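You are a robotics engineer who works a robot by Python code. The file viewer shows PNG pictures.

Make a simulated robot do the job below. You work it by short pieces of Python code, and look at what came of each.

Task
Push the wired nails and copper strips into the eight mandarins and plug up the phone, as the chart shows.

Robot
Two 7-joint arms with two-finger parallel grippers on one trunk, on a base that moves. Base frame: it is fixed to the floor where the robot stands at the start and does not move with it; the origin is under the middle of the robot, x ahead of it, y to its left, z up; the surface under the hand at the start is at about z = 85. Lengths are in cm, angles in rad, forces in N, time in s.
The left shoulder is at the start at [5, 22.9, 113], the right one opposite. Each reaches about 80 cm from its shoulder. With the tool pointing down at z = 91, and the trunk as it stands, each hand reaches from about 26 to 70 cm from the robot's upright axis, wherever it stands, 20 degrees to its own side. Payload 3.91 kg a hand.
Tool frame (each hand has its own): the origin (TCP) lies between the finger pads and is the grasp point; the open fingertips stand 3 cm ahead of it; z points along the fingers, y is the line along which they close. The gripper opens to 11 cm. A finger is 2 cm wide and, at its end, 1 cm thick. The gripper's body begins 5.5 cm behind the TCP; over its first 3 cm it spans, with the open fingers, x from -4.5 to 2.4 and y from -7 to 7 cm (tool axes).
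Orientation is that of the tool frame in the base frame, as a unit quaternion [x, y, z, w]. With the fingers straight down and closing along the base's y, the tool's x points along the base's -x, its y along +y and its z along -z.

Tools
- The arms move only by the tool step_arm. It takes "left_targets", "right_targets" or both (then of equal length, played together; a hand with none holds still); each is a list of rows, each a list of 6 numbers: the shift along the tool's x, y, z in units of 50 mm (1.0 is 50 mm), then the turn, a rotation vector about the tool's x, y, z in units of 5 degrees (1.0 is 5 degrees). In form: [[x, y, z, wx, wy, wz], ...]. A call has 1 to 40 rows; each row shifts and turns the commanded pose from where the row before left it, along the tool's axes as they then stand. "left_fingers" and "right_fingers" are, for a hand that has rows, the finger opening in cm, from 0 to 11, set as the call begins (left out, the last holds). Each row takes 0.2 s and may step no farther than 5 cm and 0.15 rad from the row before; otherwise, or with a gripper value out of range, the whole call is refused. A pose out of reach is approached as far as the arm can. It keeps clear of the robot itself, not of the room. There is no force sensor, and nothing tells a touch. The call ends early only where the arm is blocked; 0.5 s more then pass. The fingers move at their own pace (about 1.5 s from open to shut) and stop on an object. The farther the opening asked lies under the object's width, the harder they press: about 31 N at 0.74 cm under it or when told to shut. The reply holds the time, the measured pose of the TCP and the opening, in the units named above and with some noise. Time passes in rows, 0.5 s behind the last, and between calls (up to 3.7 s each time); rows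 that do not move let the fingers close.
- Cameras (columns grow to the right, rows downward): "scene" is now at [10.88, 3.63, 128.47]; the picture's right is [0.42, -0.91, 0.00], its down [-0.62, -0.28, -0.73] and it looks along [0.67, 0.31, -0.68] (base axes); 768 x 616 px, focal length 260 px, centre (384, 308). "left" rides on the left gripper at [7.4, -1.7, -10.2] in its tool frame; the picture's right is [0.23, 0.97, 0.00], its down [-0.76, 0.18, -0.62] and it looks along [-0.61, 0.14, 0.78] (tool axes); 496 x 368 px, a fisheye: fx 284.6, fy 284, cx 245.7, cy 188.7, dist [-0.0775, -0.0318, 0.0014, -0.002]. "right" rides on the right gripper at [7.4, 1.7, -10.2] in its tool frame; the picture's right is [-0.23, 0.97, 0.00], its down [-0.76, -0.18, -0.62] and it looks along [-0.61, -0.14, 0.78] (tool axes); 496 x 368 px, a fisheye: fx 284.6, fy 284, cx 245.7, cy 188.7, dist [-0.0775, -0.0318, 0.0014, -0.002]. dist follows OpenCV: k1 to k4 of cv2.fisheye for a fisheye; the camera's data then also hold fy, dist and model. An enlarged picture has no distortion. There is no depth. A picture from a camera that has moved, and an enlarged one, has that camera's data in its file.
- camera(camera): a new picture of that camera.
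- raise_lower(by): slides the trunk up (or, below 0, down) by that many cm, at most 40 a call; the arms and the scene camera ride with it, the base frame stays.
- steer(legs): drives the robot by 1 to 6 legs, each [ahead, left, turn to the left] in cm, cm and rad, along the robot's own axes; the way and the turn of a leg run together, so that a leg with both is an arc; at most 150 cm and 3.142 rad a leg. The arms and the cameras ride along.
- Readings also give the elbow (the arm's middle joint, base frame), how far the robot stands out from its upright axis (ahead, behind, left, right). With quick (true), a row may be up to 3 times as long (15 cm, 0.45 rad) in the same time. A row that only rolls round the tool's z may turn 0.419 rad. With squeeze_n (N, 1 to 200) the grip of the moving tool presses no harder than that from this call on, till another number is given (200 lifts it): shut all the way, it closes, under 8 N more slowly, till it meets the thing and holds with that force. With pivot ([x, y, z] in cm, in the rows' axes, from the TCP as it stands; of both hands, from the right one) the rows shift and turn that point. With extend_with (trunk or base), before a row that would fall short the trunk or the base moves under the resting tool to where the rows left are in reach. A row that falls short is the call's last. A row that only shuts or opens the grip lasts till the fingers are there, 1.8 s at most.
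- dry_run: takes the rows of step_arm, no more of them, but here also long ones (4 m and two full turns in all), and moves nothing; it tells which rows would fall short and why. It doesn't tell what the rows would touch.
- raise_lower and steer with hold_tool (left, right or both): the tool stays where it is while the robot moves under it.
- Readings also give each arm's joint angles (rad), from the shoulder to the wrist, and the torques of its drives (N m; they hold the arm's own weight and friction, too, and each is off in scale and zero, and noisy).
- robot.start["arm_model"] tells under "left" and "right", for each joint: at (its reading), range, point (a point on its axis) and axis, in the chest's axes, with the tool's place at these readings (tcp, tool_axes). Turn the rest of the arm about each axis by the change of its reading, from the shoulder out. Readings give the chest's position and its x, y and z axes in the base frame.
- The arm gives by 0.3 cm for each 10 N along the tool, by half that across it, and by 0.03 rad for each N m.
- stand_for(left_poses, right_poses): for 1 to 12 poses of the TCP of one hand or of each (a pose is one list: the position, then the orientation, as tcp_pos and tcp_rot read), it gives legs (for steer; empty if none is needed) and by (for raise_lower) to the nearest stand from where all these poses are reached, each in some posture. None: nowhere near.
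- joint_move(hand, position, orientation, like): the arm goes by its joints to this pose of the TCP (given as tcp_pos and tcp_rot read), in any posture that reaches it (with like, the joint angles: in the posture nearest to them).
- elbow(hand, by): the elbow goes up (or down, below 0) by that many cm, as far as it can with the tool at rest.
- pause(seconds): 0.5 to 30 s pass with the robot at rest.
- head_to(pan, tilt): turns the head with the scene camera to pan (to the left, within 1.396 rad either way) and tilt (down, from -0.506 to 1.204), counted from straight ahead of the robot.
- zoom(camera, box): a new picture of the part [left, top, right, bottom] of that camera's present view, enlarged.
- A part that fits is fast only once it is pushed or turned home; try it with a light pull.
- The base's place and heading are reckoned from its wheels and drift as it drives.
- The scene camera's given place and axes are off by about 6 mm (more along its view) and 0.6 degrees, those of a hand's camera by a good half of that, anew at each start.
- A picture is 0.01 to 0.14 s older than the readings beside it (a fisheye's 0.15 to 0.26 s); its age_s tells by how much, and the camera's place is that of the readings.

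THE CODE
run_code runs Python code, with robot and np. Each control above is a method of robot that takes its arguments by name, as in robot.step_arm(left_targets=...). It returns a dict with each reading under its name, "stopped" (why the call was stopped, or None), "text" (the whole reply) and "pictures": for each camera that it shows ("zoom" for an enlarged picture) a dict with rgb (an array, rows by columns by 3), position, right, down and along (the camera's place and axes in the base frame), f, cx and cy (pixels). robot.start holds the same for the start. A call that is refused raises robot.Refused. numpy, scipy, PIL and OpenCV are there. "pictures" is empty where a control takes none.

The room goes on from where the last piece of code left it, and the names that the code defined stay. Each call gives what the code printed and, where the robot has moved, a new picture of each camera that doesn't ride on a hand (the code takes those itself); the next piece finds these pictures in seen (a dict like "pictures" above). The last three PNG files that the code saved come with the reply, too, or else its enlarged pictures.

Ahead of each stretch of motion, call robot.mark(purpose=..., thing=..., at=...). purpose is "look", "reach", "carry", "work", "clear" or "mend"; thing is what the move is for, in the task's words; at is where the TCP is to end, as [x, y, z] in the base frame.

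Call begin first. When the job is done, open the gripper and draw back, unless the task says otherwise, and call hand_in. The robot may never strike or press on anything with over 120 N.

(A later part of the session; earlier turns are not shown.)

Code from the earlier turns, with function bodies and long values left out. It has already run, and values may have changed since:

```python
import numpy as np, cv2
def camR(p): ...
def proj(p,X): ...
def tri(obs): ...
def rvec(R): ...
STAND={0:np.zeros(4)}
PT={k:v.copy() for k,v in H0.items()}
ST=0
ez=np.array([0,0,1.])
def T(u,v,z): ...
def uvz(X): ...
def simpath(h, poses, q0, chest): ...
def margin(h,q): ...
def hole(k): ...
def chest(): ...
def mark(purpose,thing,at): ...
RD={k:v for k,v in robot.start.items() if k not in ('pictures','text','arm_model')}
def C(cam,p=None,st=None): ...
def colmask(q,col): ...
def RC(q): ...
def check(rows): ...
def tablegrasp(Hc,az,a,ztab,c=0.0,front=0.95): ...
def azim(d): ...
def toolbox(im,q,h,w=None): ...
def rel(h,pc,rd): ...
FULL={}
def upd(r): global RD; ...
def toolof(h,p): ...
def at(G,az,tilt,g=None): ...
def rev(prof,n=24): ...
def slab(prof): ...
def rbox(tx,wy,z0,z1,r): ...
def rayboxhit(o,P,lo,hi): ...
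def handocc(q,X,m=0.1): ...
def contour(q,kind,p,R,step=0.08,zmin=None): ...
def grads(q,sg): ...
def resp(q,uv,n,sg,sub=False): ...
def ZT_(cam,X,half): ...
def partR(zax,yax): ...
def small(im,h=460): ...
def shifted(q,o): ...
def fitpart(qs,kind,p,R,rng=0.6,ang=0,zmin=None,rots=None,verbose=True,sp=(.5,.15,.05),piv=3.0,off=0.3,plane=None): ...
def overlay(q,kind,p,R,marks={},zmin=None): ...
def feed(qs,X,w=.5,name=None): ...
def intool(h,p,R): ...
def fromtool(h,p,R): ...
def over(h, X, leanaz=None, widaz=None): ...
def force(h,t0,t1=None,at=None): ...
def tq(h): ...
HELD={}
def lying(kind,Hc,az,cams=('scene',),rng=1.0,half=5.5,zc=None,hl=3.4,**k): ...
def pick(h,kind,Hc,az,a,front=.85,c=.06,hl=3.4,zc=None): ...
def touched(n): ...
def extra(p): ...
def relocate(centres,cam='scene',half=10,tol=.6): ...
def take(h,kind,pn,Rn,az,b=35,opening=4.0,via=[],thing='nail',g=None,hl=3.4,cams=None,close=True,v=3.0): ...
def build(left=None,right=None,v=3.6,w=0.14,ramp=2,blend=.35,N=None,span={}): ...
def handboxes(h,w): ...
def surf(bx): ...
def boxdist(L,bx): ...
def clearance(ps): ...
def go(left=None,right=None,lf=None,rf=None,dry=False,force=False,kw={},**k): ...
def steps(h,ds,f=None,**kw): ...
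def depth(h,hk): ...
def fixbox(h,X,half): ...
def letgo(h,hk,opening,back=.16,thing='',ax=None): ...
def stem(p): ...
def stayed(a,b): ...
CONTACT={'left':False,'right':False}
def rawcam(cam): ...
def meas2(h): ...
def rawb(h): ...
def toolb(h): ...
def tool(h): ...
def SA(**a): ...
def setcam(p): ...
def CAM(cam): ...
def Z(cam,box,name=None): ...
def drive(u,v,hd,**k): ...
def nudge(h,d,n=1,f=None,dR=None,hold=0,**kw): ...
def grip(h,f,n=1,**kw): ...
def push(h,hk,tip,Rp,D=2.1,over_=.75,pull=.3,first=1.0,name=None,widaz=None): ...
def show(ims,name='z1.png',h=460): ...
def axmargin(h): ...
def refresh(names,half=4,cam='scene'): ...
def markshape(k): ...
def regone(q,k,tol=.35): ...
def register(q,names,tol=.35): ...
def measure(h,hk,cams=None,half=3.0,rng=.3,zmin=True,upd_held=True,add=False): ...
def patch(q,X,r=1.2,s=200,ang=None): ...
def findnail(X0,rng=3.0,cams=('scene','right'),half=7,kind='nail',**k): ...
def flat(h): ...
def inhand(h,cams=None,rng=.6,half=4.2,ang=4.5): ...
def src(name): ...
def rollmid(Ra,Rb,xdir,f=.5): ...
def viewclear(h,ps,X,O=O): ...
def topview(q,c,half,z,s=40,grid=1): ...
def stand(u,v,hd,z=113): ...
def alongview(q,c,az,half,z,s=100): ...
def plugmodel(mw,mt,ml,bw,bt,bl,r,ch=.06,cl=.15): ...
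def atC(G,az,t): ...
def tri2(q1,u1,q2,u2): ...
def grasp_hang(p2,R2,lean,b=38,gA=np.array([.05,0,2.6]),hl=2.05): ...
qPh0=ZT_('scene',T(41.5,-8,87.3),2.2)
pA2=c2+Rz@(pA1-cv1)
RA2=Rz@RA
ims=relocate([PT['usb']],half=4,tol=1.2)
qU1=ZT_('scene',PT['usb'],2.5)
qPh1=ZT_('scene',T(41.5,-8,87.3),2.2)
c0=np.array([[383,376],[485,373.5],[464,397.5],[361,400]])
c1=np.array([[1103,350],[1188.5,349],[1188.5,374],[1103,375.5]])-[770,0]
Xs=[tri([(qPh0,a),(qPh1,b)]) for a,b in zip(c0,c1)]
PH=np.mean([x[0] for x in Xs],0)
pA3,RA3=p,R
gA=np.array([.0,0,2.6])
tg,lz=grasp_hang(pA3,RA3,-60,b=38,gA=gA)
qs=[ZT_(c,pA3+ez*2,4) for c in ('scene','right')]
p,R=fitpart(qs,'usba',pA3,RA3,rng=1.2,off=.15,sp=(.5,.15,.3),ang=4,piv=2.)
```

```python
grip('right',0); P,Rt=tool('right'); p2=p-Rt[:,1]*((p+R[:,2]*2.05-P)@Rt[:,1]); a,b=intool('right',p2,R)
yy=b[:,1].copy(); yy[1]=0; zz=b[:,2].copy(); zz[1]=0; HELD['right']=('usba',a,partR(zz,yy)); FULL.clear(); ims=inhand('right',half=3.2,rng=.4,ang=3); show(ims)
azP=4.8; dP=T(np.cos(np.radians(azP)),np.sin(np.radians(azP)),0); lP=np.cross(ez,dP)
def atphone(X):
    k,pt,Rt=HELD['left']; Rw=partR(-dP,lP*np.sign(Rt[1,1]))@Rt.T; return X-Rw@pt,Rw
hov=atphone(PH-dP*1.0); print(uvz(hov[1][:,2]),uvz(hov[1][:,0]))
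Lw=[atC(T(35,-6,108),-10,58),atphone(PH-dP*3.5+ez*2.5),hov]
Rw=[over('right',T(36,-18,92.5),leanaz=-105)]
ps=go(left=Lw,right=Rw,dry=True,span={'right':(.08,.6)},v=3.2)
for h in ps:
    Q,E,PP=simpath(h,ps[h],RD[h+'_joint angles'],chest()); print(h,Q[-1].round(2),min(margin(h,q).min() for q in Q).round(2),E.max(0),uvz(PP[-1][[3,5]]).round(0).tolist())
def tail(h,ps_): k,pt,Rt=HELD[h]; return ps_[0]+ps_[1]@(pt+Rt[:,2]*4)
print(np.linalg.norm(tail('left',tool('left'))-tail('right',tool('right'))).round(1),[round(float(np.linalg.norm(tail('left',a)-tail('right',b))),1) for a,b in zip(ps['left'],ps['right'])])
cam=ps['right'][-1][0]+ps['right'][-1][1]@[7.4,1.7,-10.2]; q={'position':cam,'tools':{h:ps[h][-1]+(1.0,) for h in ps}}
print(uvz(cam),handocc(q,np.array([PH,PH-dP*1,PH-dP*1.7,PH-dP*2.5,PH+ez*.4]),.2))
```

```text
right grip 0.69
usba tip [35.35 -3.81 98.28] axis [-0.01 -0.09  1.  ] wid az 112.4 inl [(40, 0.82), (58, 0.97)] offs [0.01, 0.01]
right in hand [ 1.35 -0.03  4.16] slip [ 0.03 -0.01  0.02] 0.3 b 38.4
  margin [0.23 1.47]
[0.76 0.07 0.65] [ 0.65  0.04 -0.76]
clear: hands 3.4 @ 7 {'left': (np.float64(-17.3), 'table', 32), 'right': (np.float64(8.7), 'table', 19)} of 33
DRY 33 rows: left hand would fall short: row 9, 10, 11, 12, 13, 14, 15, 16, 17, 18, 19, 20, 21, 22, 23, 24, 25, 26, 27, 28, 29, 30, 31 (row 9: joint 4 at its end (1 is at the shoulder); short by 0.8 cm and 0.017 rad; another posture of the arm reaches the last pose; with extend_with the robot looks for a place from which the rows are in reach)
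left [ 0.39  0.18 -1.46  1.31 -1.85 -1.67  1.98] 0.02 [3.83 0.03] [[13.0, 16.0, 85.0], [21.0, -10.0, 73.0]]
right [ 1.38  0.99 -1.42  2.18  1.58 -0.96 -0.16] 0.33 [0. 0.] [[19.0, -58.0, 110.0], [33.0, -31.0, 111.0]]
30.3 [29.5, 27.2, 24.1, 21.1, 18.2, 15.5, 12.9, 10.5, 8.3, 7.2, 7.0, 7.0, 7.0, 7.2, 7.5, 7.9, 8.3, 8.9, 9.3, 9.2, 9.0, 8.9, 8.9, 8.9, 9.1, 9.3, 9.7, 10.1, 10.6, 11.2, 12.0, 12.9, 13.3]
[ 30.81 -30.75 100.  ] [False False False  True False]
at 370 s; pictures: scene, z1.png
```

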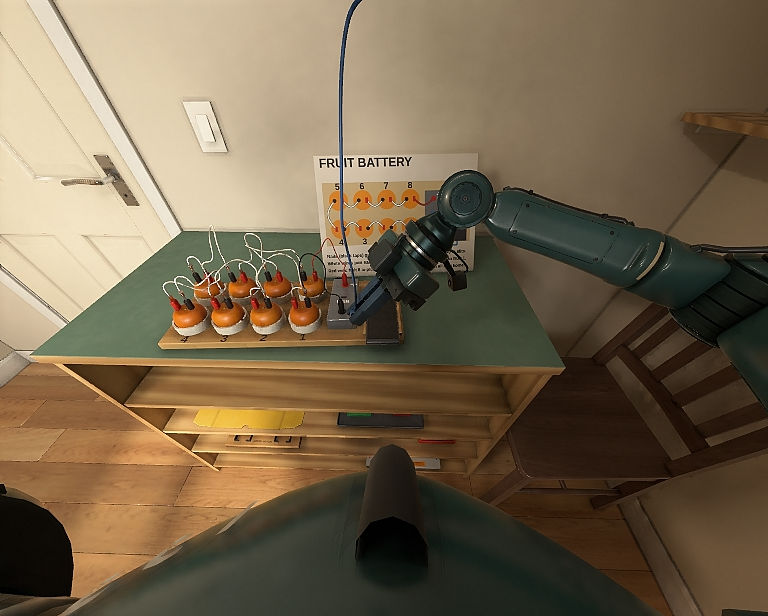

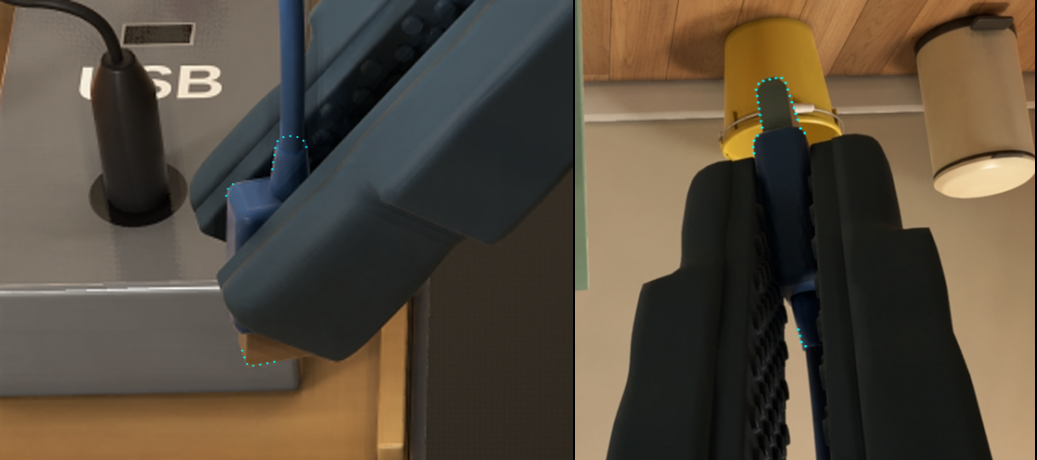

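```python
def atphone(X):
    k,pt,Rt=HELD['left']; Rw=partR(-dP,-lP*np.sign(Rt[1,1]))@Rt.T; return X-Rw@pt,Rw
hov=atphone(PH-dP*1.0); print(uvz(hov[1][:,2]),uvz(hov[1][:,0]))
Lw=[atC(T(37,-6,108),-10,56),atphone(PH-dP*2.6+ez*2.5),hov]
Rw=[over('right',T(37,-18.5,92.5),leanaz=-100)]
ps=go(left=Lw,right=Rw,dry=True,span={'right':(.06,.55)},v=3.2)
for h in ps:
    Q,E,PP=simpath(h,ps[h],RD[h+'_joint angles'],chest()); print(h,Q[-1].round(2),min(margin(h,q).min() for q in Q).round(2),E.max(0),uvz(PP[-1][[3,5]]).round(0).tolist())
print([round(float(np.linalg.norm(tail('left',a)-tail('right',b))),1) for a,b in zip(ps['left'],ps['right'])])
for tip,ln in [((37,-18.5,92.5),-100),((36,-18,92.5),-105),((35,-18,93.5),-105),((36,-18,94),-105),((35,-19,93),-115),((37.5,-18,92),-110),((34,-19,92),-100)]:
    pr=over('right',T(*tip),leanaz=ln); cam=pr[0]+pr[1]@[7.06,1.7,-9.3]; q={'position':cam,'tools':{'right':pr+(.7,),'left':hov+(1.1,)}}
    X=np.array([PH,PH-dP*1,PH-dP*1.7,PH+ez*.4]); L=(X-pr[0])@pr[1]
    print(tip,ln,uvz(cam).round(0),[m for m in (.1,.4,.7,1.) if not handocc({'position':cam,'tools':{'right':pr+(.7,)}},X,m).any()],handocc(q,X,.05))
```

```text
[ 0.76  0.06 -0.65] [0.65 0.06 0.76]
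clear: hands 3.7 @ 16 {'left': (np.float64(2.1), 'table', 16), 'right': (np.float64(8.7), 'table', 8)} of 17
DRY 17 rows: every row is in reach
left [ 1.75  0.1  -2.12  2.16  0.72 -1.59 -0.8 ] 0.09 [0. 0.] [[32.0, 14.0, 118.0], [21.0, -9.0, 102.0]]
right [ 1.39  0.98 -1.43  2.1   1.7  -0.98 -0.35] 0.41 [0. 0.] [[20.0, -58.0, 110.0], [35.0, -32.0, 111.0]]
[29.5, 27.4, 24.9, 23.0, 21.3, 20.1, 19.5, 18.8, 17.2, 15.2, 13.4, 12.0, 11.3, 11.4, 12.3, 13.3, 13.7]
(37, -18.5, 92.5) -100 [ 33. -31. 100.] [0.1] [False False  True False]
(36, -18, 92.5) -105 [ 31. -30. 100.] [0.1] [False False  True False]
(35, -18, 93.5) -105 [ 30. -30. 101.] [0.1, 0.4] [False  True  True False]
(36, -18, 94) -105 [ 31. -30. 101.] [0.1, 0.4] [False  True  True False]
(35, -19, 93) -115 [ 28. -30. 100.] [] [False  True  True False]
(37.5, -18, 92) -110 [ 32. -29.  99.] [] [False False  True  True]
(34, -19, 92) -100 [ 30. -31.  99.] [] [ True  True  True  True]
at 370 s; pictures: scene
```

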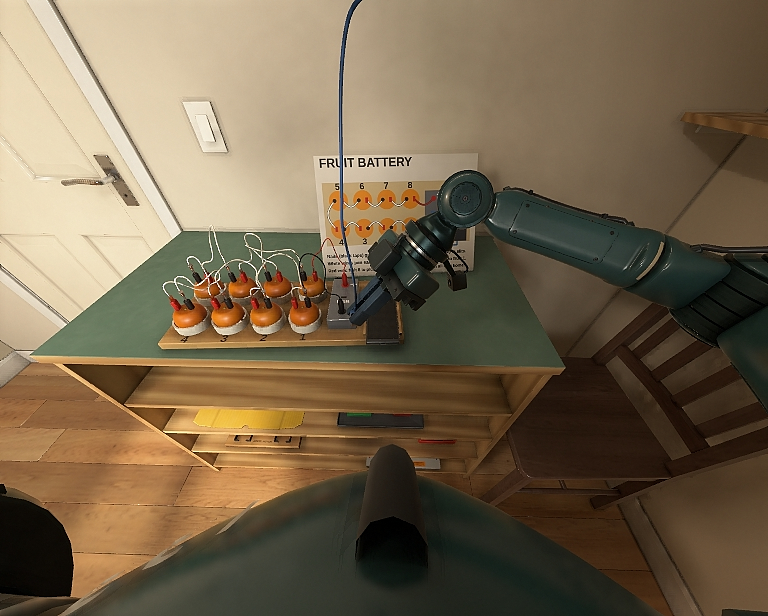

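```python
Lw=[atC(T(38.5,-7,108),-10,54),atphone(PH-dP*2.4+ez*2.5),hov]
Rw=[over('right',T(33.5,-21,91),leanaz=-85)]
pr=Rw[-1]; cam=pr[0]+pr[1]@[7.06,1.7,-9.3]; X=np.array([PH,PH-dP*1,PH-dP*1.5,PH+ez*.4])
print(uvz(cam),[m for m in (.1,.4,.7,1.) if not handocc({'position':cam,'tools':{'right':pr+(.7,)}},X,m).any()],handocc({'position':cam,'tools':{'left':hov+(1.1,)}},X,.05))
mark('carry','phone plug to the port of the phone',hov[0])
r=go(left=Lw,right=Rw,span={'right':(.06,.55)},v=3.2,ramp=3)
FULL.clear(); qL=ZT_('left',PH-dP*.6,1.9); qR=ZT_('right',PH-dP*.6,2.2); show([qL,qR],h=700)
```

```text
[ 32.91 -33.93  98.01] [0.1, 0.4] [False False False False]
clear: hands 5.7 @ 17 {'left': (np.float64(2.1), 'table', 18), 'right': (np.float64(7.2), 'table', 9)} of 19
left 19 rows; err [ 0.07 -0.07 -0.03] 0.1 deg w 1.08 q [ 1.79  0.07 -2.14  2.16  0.76 -1.55 -0.77] elb [ 32.  13. 119.]
right 19 rows; err [-0.05 -0.07 -0.06] 0.27 deg w 0.69 q [ 1.36  1.07 -1.44  2.1   1.9  -1.05 -0.76] elb [ 17. -59. 110.]
at 374 s; pictures: scene, z1.png
```

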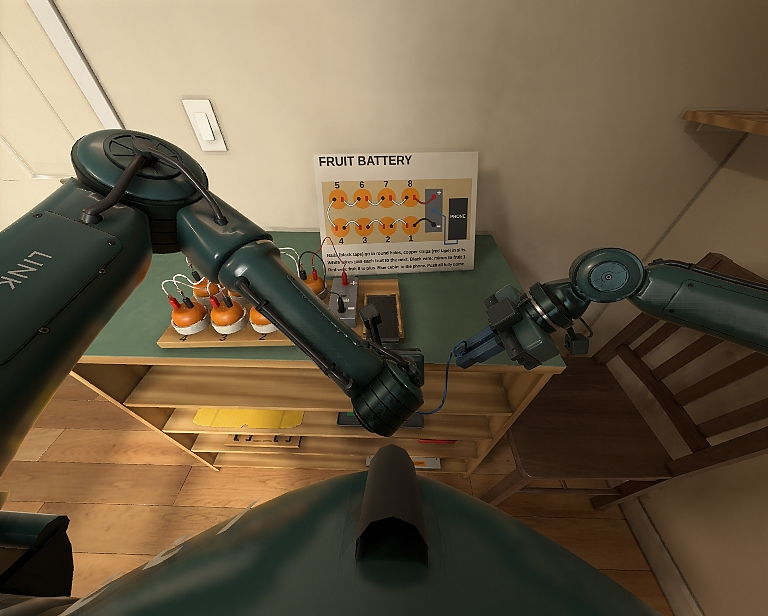

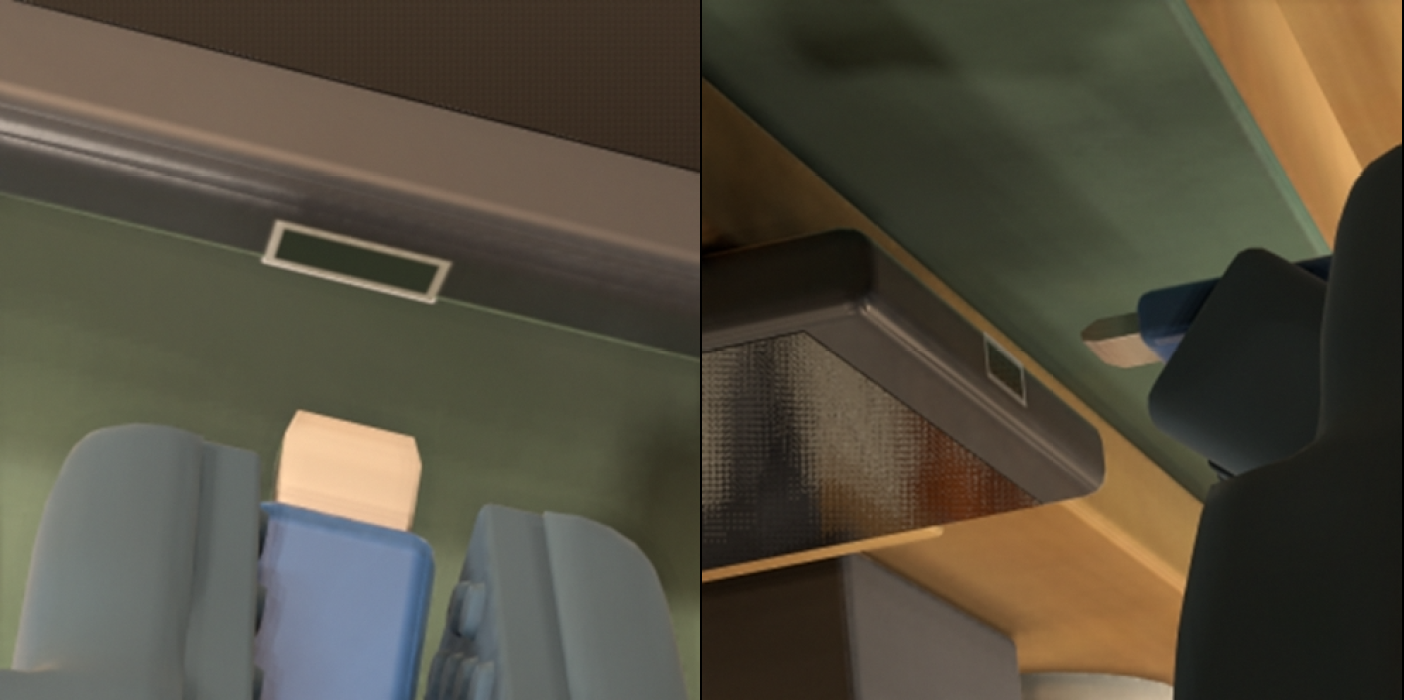

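```python
if 'markshape0' not in globals(): markshape0=markshape
PT['phone']=PH.copy(); PHD=[.96,.38,1.08,.50]
def markshape(k):
    if k!='phone': return markshape0(k)
    P=[];Tn=[]
    for a,b in (PHD[:2],PHD[2:]):
        for s in (-1,1):
            for x in np.linspace(-a/2+.04,a/2-.04,12): P.append(lP*x+ez*s*b/2); Tn.append(lP)
            for y in np.linspace(-b/2+.04,b/2-.04,7): P.append(lP*s*a/2+ez*y); Tn.append(ez)
    return np.array(P)+PT[k],np.array(Tn)
for dims in ([.96,.38,1.08,.50],[.95,.36,1.07,.48],[.96,.37,1.08,.49],[.94,.35,1.06,.47],[.98,.38,1.1,.5]):
    PHD[:]=dims; print(dims,[ (o.round(1),round(float(s),3)) for o,s in (regone(q,'phone',.4) for q in (qL,qR))])
PHD[:]=[.96,.37,1.08,.49]
def marked(q,k,im=None):
    im=np.ascontiguousarray(q['rgb']).copy() if im is None else im; X,_=markshape(k)
    for u in proj(q,X[len(X)//2:]): cv2.circle(im,(int((u[0]-.5)*16),int((u[1]-.5)*16)),12,(0,255,0),-1,cv2.LINE_AA,4)
    return im
def slim(q):
    q=dict(q); q['tools']={h:(P-R[:,2]*.2,R,w+.24) for h,(P,R,w) in q['tools'].items()}; return q
def measplug(h,hk,cams,ax,half={'left':1.9,'right':2.2,'scene':2.2},rng=.25,zmin=None,sp=(.3,.04,.04,.02)):
    k,pt,Rt=HELD[h]; p,R=fromtool(h,pt,Rt); qs=[];info=[]
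    for c in cams:
        q=ZT_(c,PT[hk]-ax*.6,half[c]); o,sc=regone(q,hk,.4); s=q['f']/((PT[hk]-q['position'])@camR(q)[:,2]); info.append((c,round(float(sc),2),None if o is None else (o/s).round(2).tolist()))
        if o is not None and sc>.3: qs.append(slim(shifted(q,o)))
    p,R=fitpart(qs,k,p,R,rng=rng,off=.03,sp=sp,piv=.5,zmin=zmin); a,b=intool(h,p,R); print(info,'slip',(a-pt).round(2),round(np.degrees(np.linalg.norm(rvec(b@Rt.T))),1))
    return p,R,qs,[marked(q,hk,overlay(q,k,p,R)) for q in qs]
FULL.clear(); pc,Rc,qs,ims=measplug('left','phone',('left','right'),dP)
B=np.stack([dP,lP,ez]); print('tip-port (along,left,up)',(B@(pc-PH)).round(3),'axis',np.degrees(B@-Rc[:,2]).round(1)[1:],'roll',np.degrees(B@Rc[:,1]).round(1)[2]); show(ims,h=700)
```

```text
[0.96, 0.38, 1.08, 0.5] [(array([ -5.1, -10.6]), 0.875), (array([-2.3,  0.7]), 0.598)]
[0.95, 0.36, 1.07, 0.48] [(array([ -5.1, -10.6]), 0.837), (array([-2. ,  1.5]), 0.613)]
[0.96, 0.37, 1.08, 0.49] [(array([ -5.1, -10.6]), 0.86), (array([-2.3,  1. ]), 0.604)]
[0.94, 0.35, 1.06, 0.47] [(array([ -4.3, -12.1]), 0.85), (array([-2. ,  1.7]), 0.617)]
[0.98, 0.38, 1.1, 0.5] [(array([ -4.8, -10.6]), 0.811), (array([-2.3,  0.7]), 0.596)]
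usbc tip [39.54 -8.19 87.41] axis [-1.   -0.08  0.01] wid az 94.8 inl [(73, 0.58), (37, 1.0)] offs [0.0, 0.0]
[('left', 0.86, [-0.04, -0.09]), ('right', 0.59, [-0.03, 0.01])] slip [-0.03  0.07 -0.14] 0.8
tip-port (along,left,up) [-1.06 -0.14  0.04] axis [ 0.  -0.7] roll -0.6
at 374 s; pictures: z1.png
```

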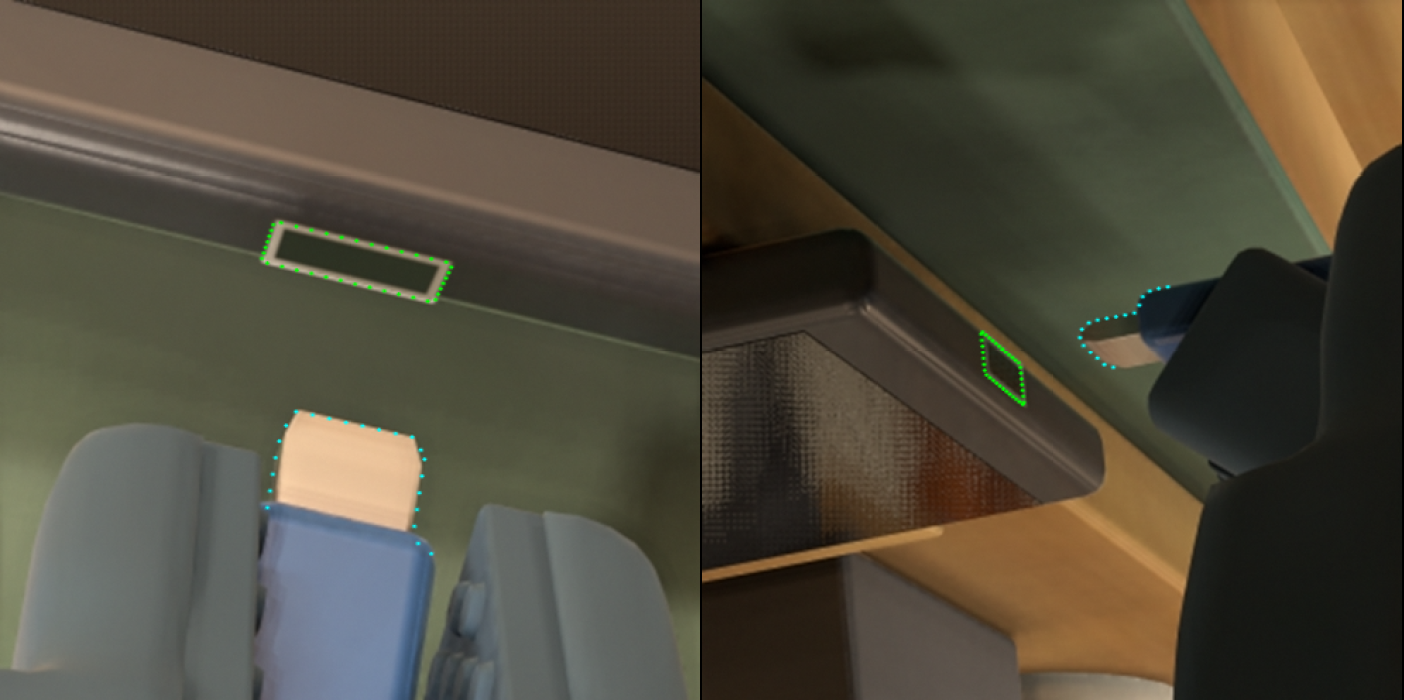

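```python
HELD['left']=('usbc',)+intool('left',pc,Rc)
P,Rt=tool('left'); mark('work','push the plug into the phone',P+PH+dP*.68-pc); t0=tq('left')
dd=PH-dP*.2-pc; lat=dd-dP*(dd@dP)
steps('left',[lat+dP*(dd@dP)*.45,dP*(dd@dP)*.55])
FULL.clear(); pc,Rc,qs,ims=measplug('left','phone',('left','right'),dP)
print('tip-port (along,left,up)',(B@(pc-PH)).round(3),'axis',np.degrees(B@-Rc[:,2]).round(1)[1:],'roll',np.degrees(B@Rc[:,1]).round(1)[2],force('left',t0)); show(ims,h=700)
```

```text
asked [ 0.85  0.22 -0.03] got [0.83 0.2  0.  ] w 1.08
usbc tip [40.31 -7.95 87.2 ] axis [-1.   -0.08  0.02] wid az 94.8 inl [(74, 0.59), (52, 0.94)] offs [0.0, 0.0]
[('left', 0.82, [0.06, -0.23]), ('right', 0.61, [-0.03, 0.05])] slip [-0.19 -0.05  0.09] 0.5
tip-port (along,left,up) [-0.28  0.04 -0.17] axis [-0.  -1.2] roll -0.9 [ 1.25 -0.58 -0.79]
at 375 s; pictures: scene, z1.png
```

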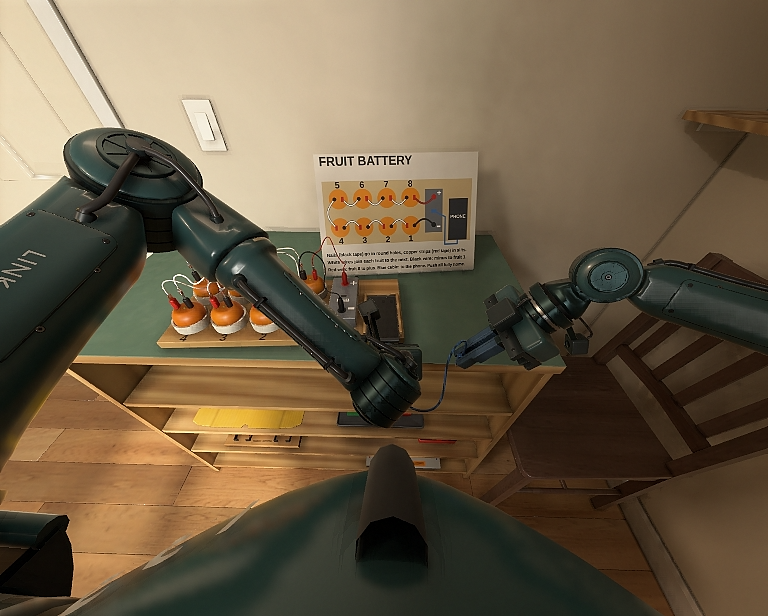

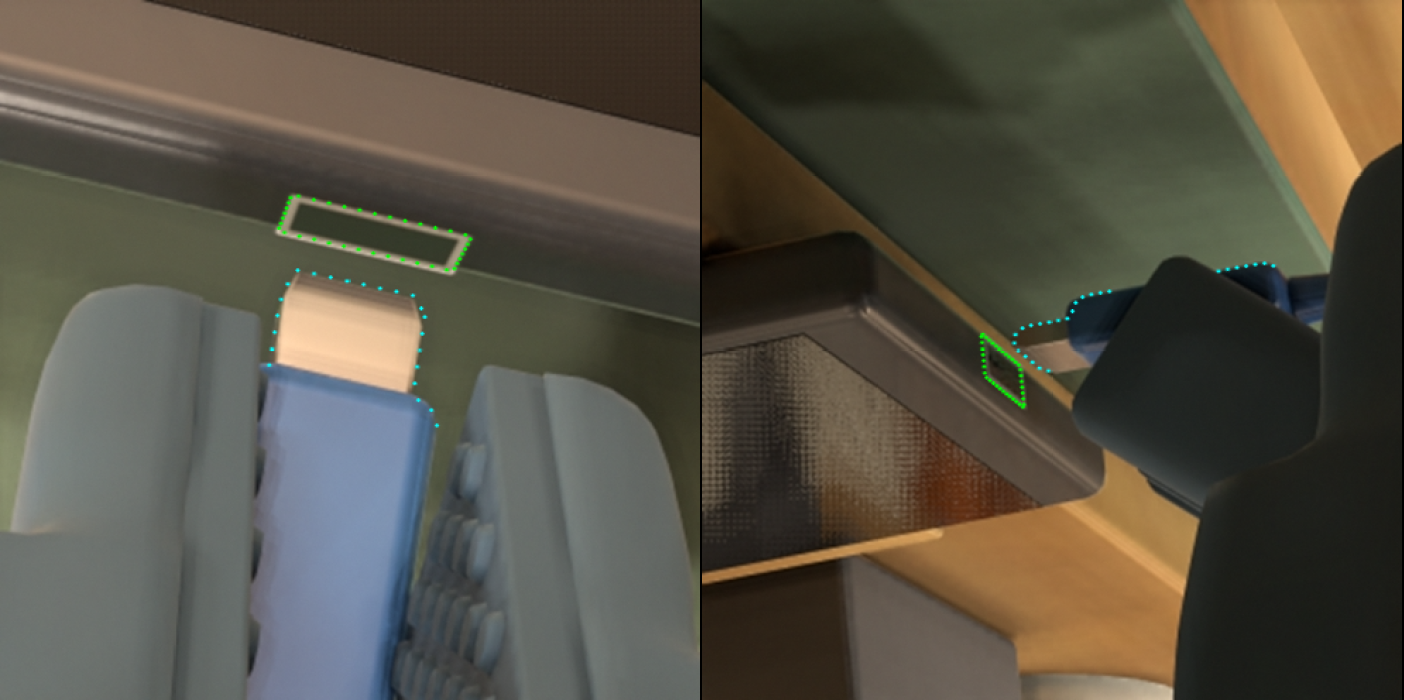

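```python
FULL.clear(); pc,Rc,qs,ims=measplug('left','phone',('left','right'),dP,half={'left':1.9,'right':1.4})
print('tip-port (along,left,up)',(B@(pc-PH)).round(3),'axis',np.degrees(B@-Rc[:,2]).round(1)[1:],'roll',np.degrees(B@Rc[:,1]).round(1)[2])
g=np.clip((qs[1]['rgb']/255.)**.55*255,0,255).astype(np.uint8); q2=dict(qs[1]); q2['rgb']=g; q2={k:v for k,v in q2.items() if not isinstance(k,tuple)}
show([g,marked(q2,'phone',overlay(q2,'usbc',pc,Rc))],h=700)
```

```text
usbc tip [40.31 -7.95 87.2 ] axis [-1.   -0.08  0.02] wid az 94.8 inl [(74, 0.58), (52, 0.92)] offs [0.0, 0.0]
[('left', 0.82, [0.06, -0.23]), ('right', 0.6, [-0.03, 0.05])] slip [-0.19 -0.05  0.1 ] 0.5
tip-port (along,left,up) [-0.28  0.04 -0.18] axis [-0.  -1.2] roll -0.8
at 375 s; pictures: z1.png
```

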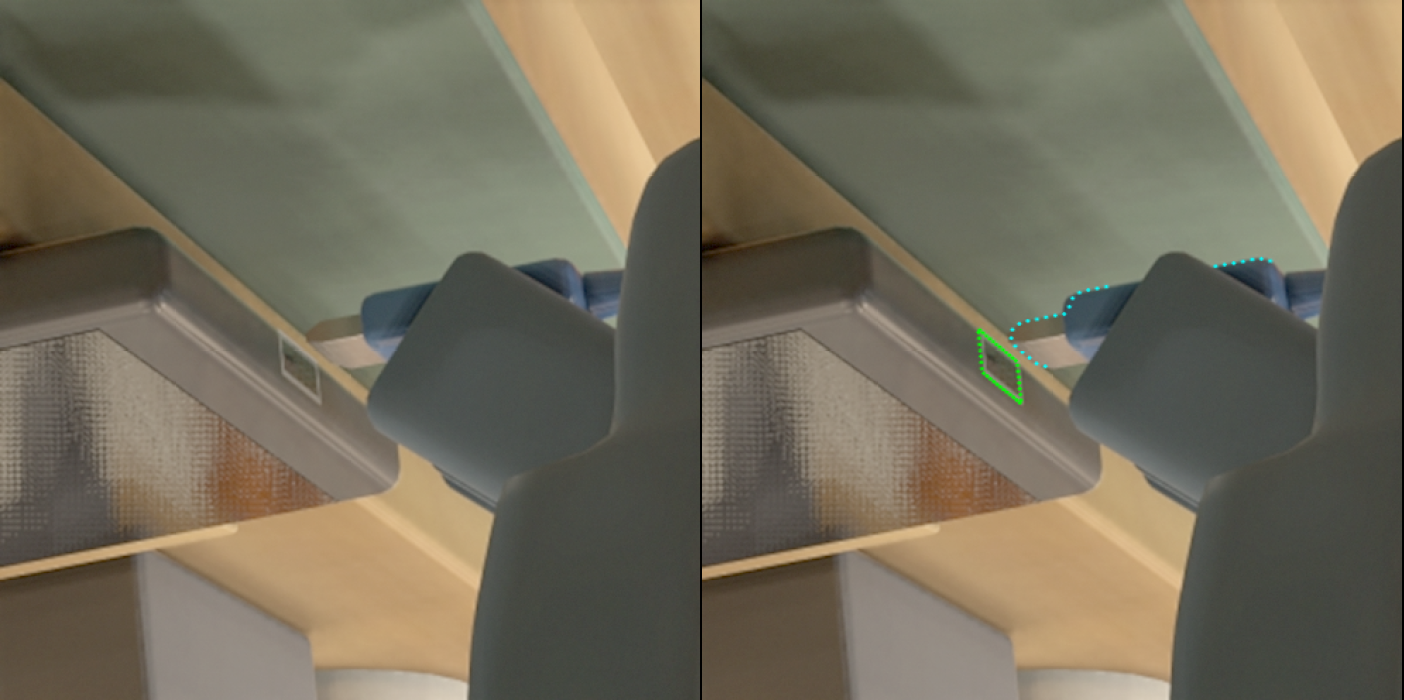

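```python
HELD['left']=('usbc',)+intool('left',pc,Rc)
steps('left',[PH-dP*.15-pc])
def mph():
    global pc,Rc,qs
    FULL.clear(); pc,Rc,qs,ims=measplug('left','phone',('left','right'),dP)
    print('tip-port (along,left,up)',(B@(pc-PH)).round(3),'axis',np.degrees(B@-Rc[:,2]).round(1)[1:],'roll',np.degrees(B@Rc[:,1]).round(1)[2],'F',force('left',t0)); return ims
show(mph(),h=700)
```

```text
asked [ 0.13 -0.03  0.18] got [ 0.12 -0.08  0.16] w 1.08
usbc tip [40.49 -7.91 87.25] axis [-1.   -0.08  0.01] wid az 94.4 inl [(102, 0.68), (59, 0.97)] offs [0.0, 0.0]
[('left', 0.84, [0.18, -0.2]), ('right', 0.55, [-0.03, 0.05])] slip [-0.03 -0.12  0.12] 0.9
tip-port (along,left,up) [-0.09  0.06 -0.12] axis [-0.4 -0.5] roll -0.8 F [ 1.38 -0.22  0.5 ]
at 375 s; pictures: scene, z1.png
```

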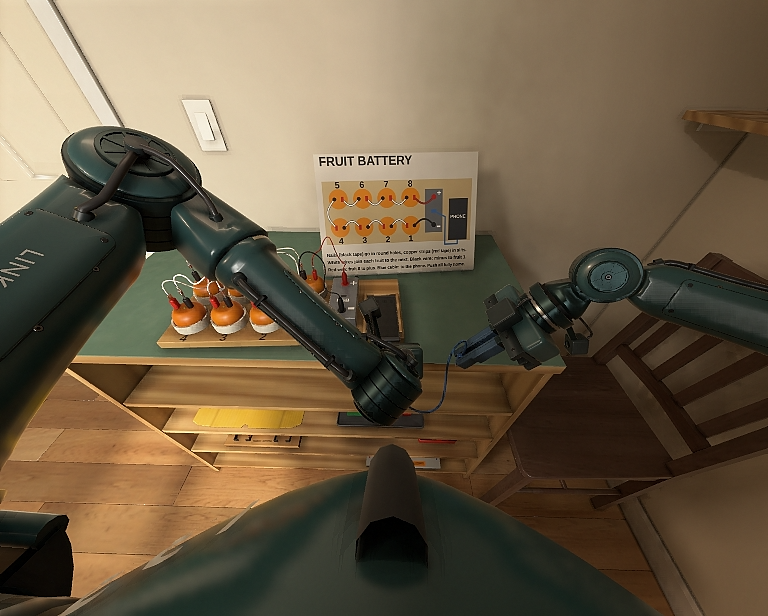

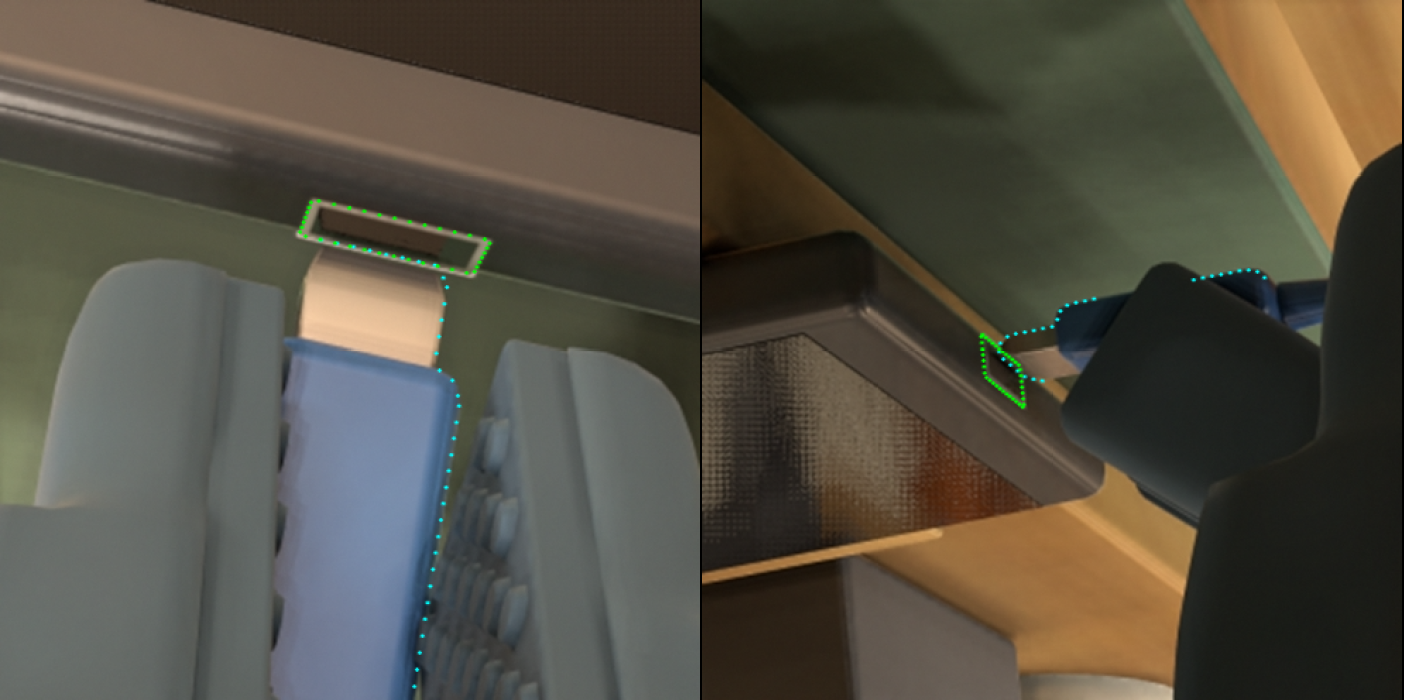

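```python
HELD['left']=('usbc',)+intool('left',pc,Rc)
steps('left',[PH-dP*.07-pc+ez*.01])
show(mph(),h=700)
```

```text
asked [ 0.02 -0.06  0.13] got [ 0.03 -0.05  0.14] w 1.08
usbc tip [40.51 -7.93 87.38] axis [-1.   -0.08 -0.03] wid az 94.4 inl [(98, 0.72), (63, 0.87)] offs [0.0, 0.0]
[('left', 0.7, [0.24, -0.25]), ('right', 0.48, [-0.11, 0.16])] slip [-0.03 -0.03 -0.  ] 2.3
tip-port (along,left,up) [-0.08  0.04  0.  ] axis [-0.4  1.8] roll -1.0 F [0.51 0.43 0.71]
at 376 s; pictures: scene, z1.png
```

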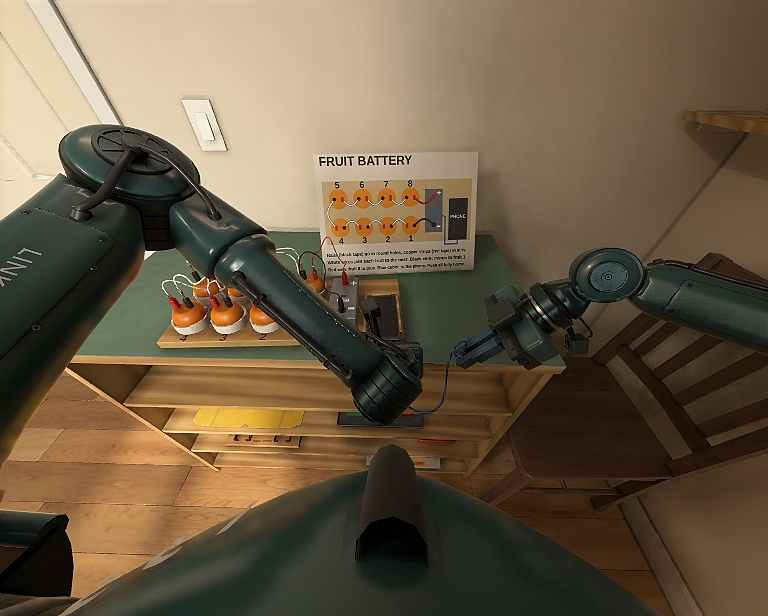

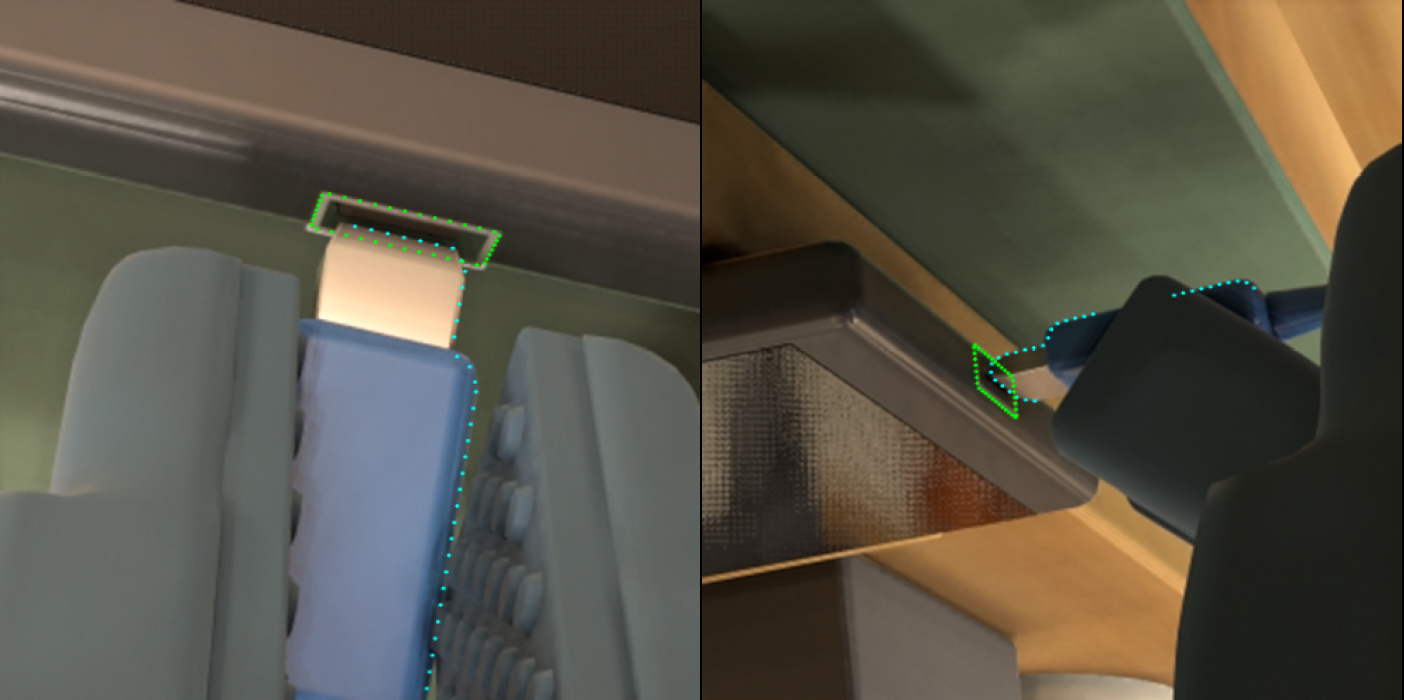

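```python
HELD['left']=('usbc',)+intool('left',pc,Rc); t0=tq('left'); CONTACT['left']=True
steps('left',[dP*.18-lP*.02+ez*.01,dP*.18,dP*.19]); print(B@T(*force('left',t0)))
FULL.clear(); qL=ZT_('left',PH-dP*.6,1.9); qR=ZT_('right',PH-dP*.6,2.2); show([qL,qR],h=700)
```

```text
asked [0.55 0.03 0.01] got [ 0.33 -0.03  0.07] w 1.08
[ 3.78 -0.12  0.06]
at 376 s; pictures: scene, z1.png
```

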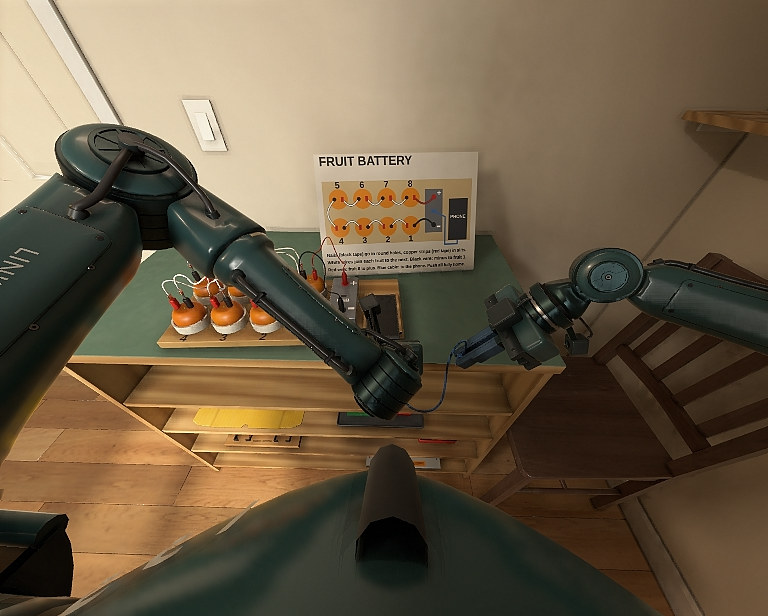

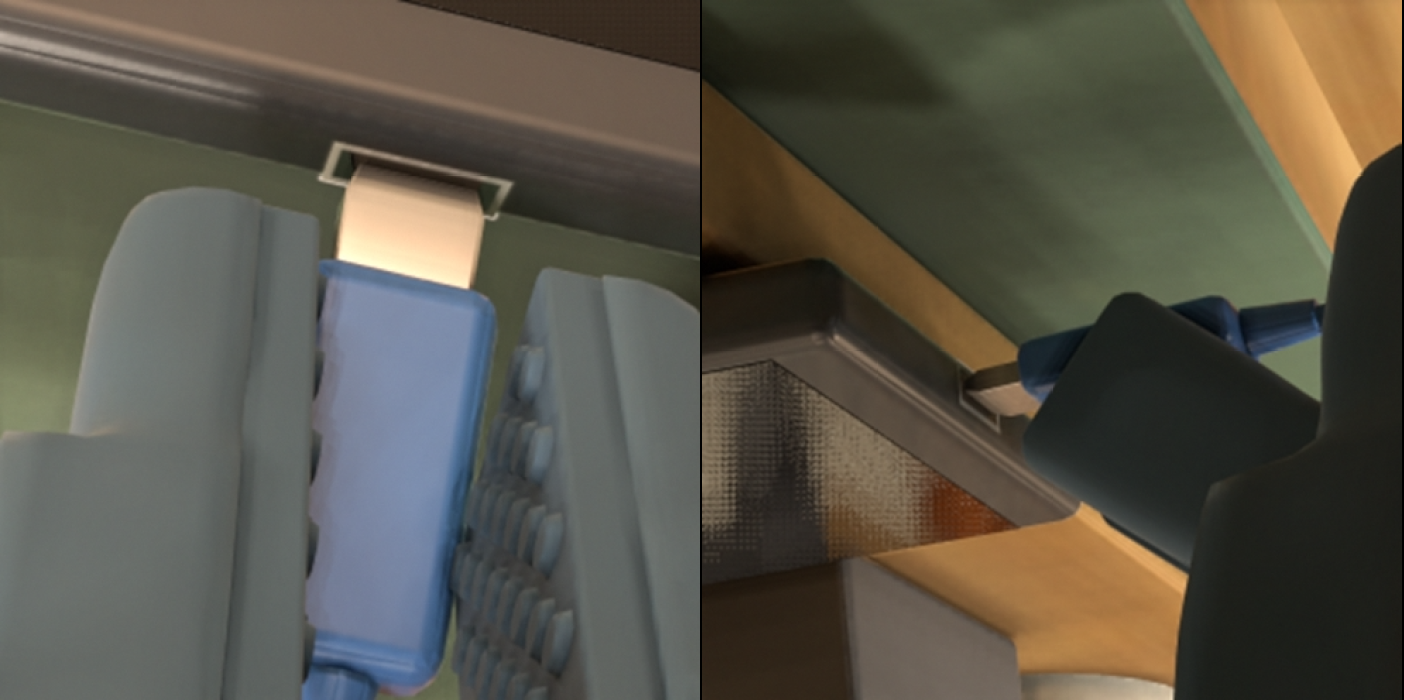

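```python
PT['phone']=PH+dP*.2
def mph2():
    global pc,Rc,qs
    FULL.clear(); pc,Rc,qs,ims=measplug('left','phone',('left','right'),dP,half={'left':1.4,'right':1.4},rng=.3)
    print('tip-port (along,left,up)',(B@(pc-PT['phone'])).round(3),'axis',np.degrees(B@-Rc[:,2]).round(1)[1:],'roll',np.degrees(B@Rc[:,1]).round(1)[2],'F',B@T(*force('left',t0))); return ims
ims=mph2()
def bright(q,g=.6): return np.clip((q['rgb']/255.)**g*255,0,255).astype(np.uint8)
def crop(im,c,h=110,s=3): c=np.round(c).astype(int); return cv2.resize(im[max(0,c[1]-h):c[1]+h,max(0,c[0]-h):c[0]+h],None,fx=s,fy=s,interpolation=cv2.INTER_CUBIC)
show(ims,'a.png',h=600); show([crop(bright(q),proj(q,PT['phone']),h) for q,h in zip(qs,(110,60))],'b.png',h=660)
```

```text
usbc tip [40.81 -7.93 87.4 ] axis [-1.   -0.08 -0.04] wid az 94.3 inl [(98, 0.81), (79, 0.8)] offs [0.0, 0.0]
[('left', 0.68, [0.28, -0.36]), ('right', 0.39, [-0.13, 0.27])] slip [-0.08 -0.02  0.01] 0.8
tip-port (along,left,up) [0.02 0.01 0.02] axis [-0.4  2.2] roll -1.6 F [ 3.78 -0.12  0.06]
at 376 s; pictures: a.png, b.png
```

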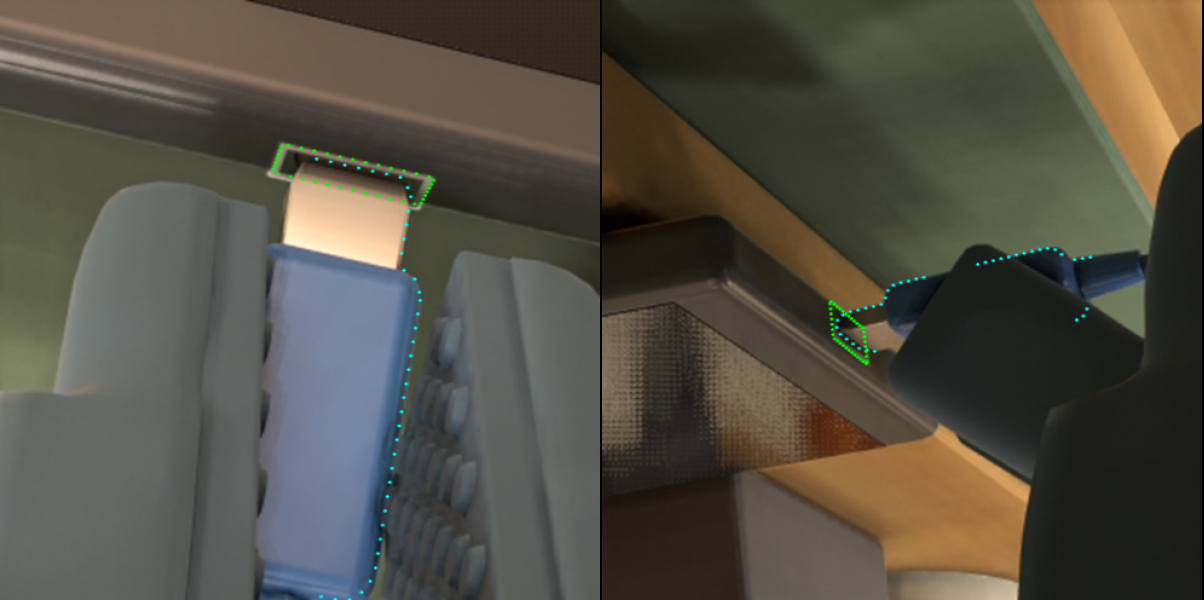

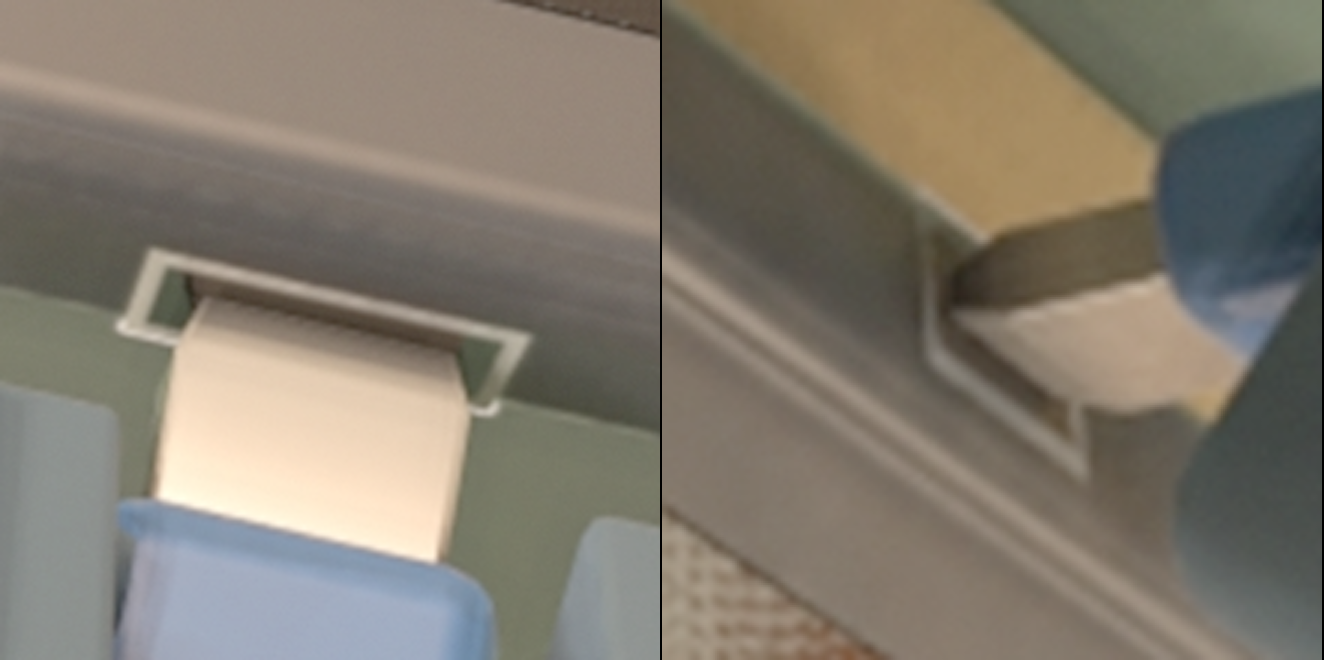

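```python
HELD['left']=('usbc',)+intool('left',pc,Rc)
steps('left',[dP*.15]*3); print('F',B@T(*force('left',t0)))
FULL.clear(); qL=ZT_('left',PT['phone']-dP*.4,1.9); qR=ZT_('right',PT['phone']-dP*.4,2.2); show([qL,bright(qR)],h=700)
```

```text
asked [0.45 0.04 0.  ] got [ 0.22  0.03 -0.18] w 1.08
F [ 9.17 -0.6  -1.55]
at 377 s; pictures: scene, z1.png
```

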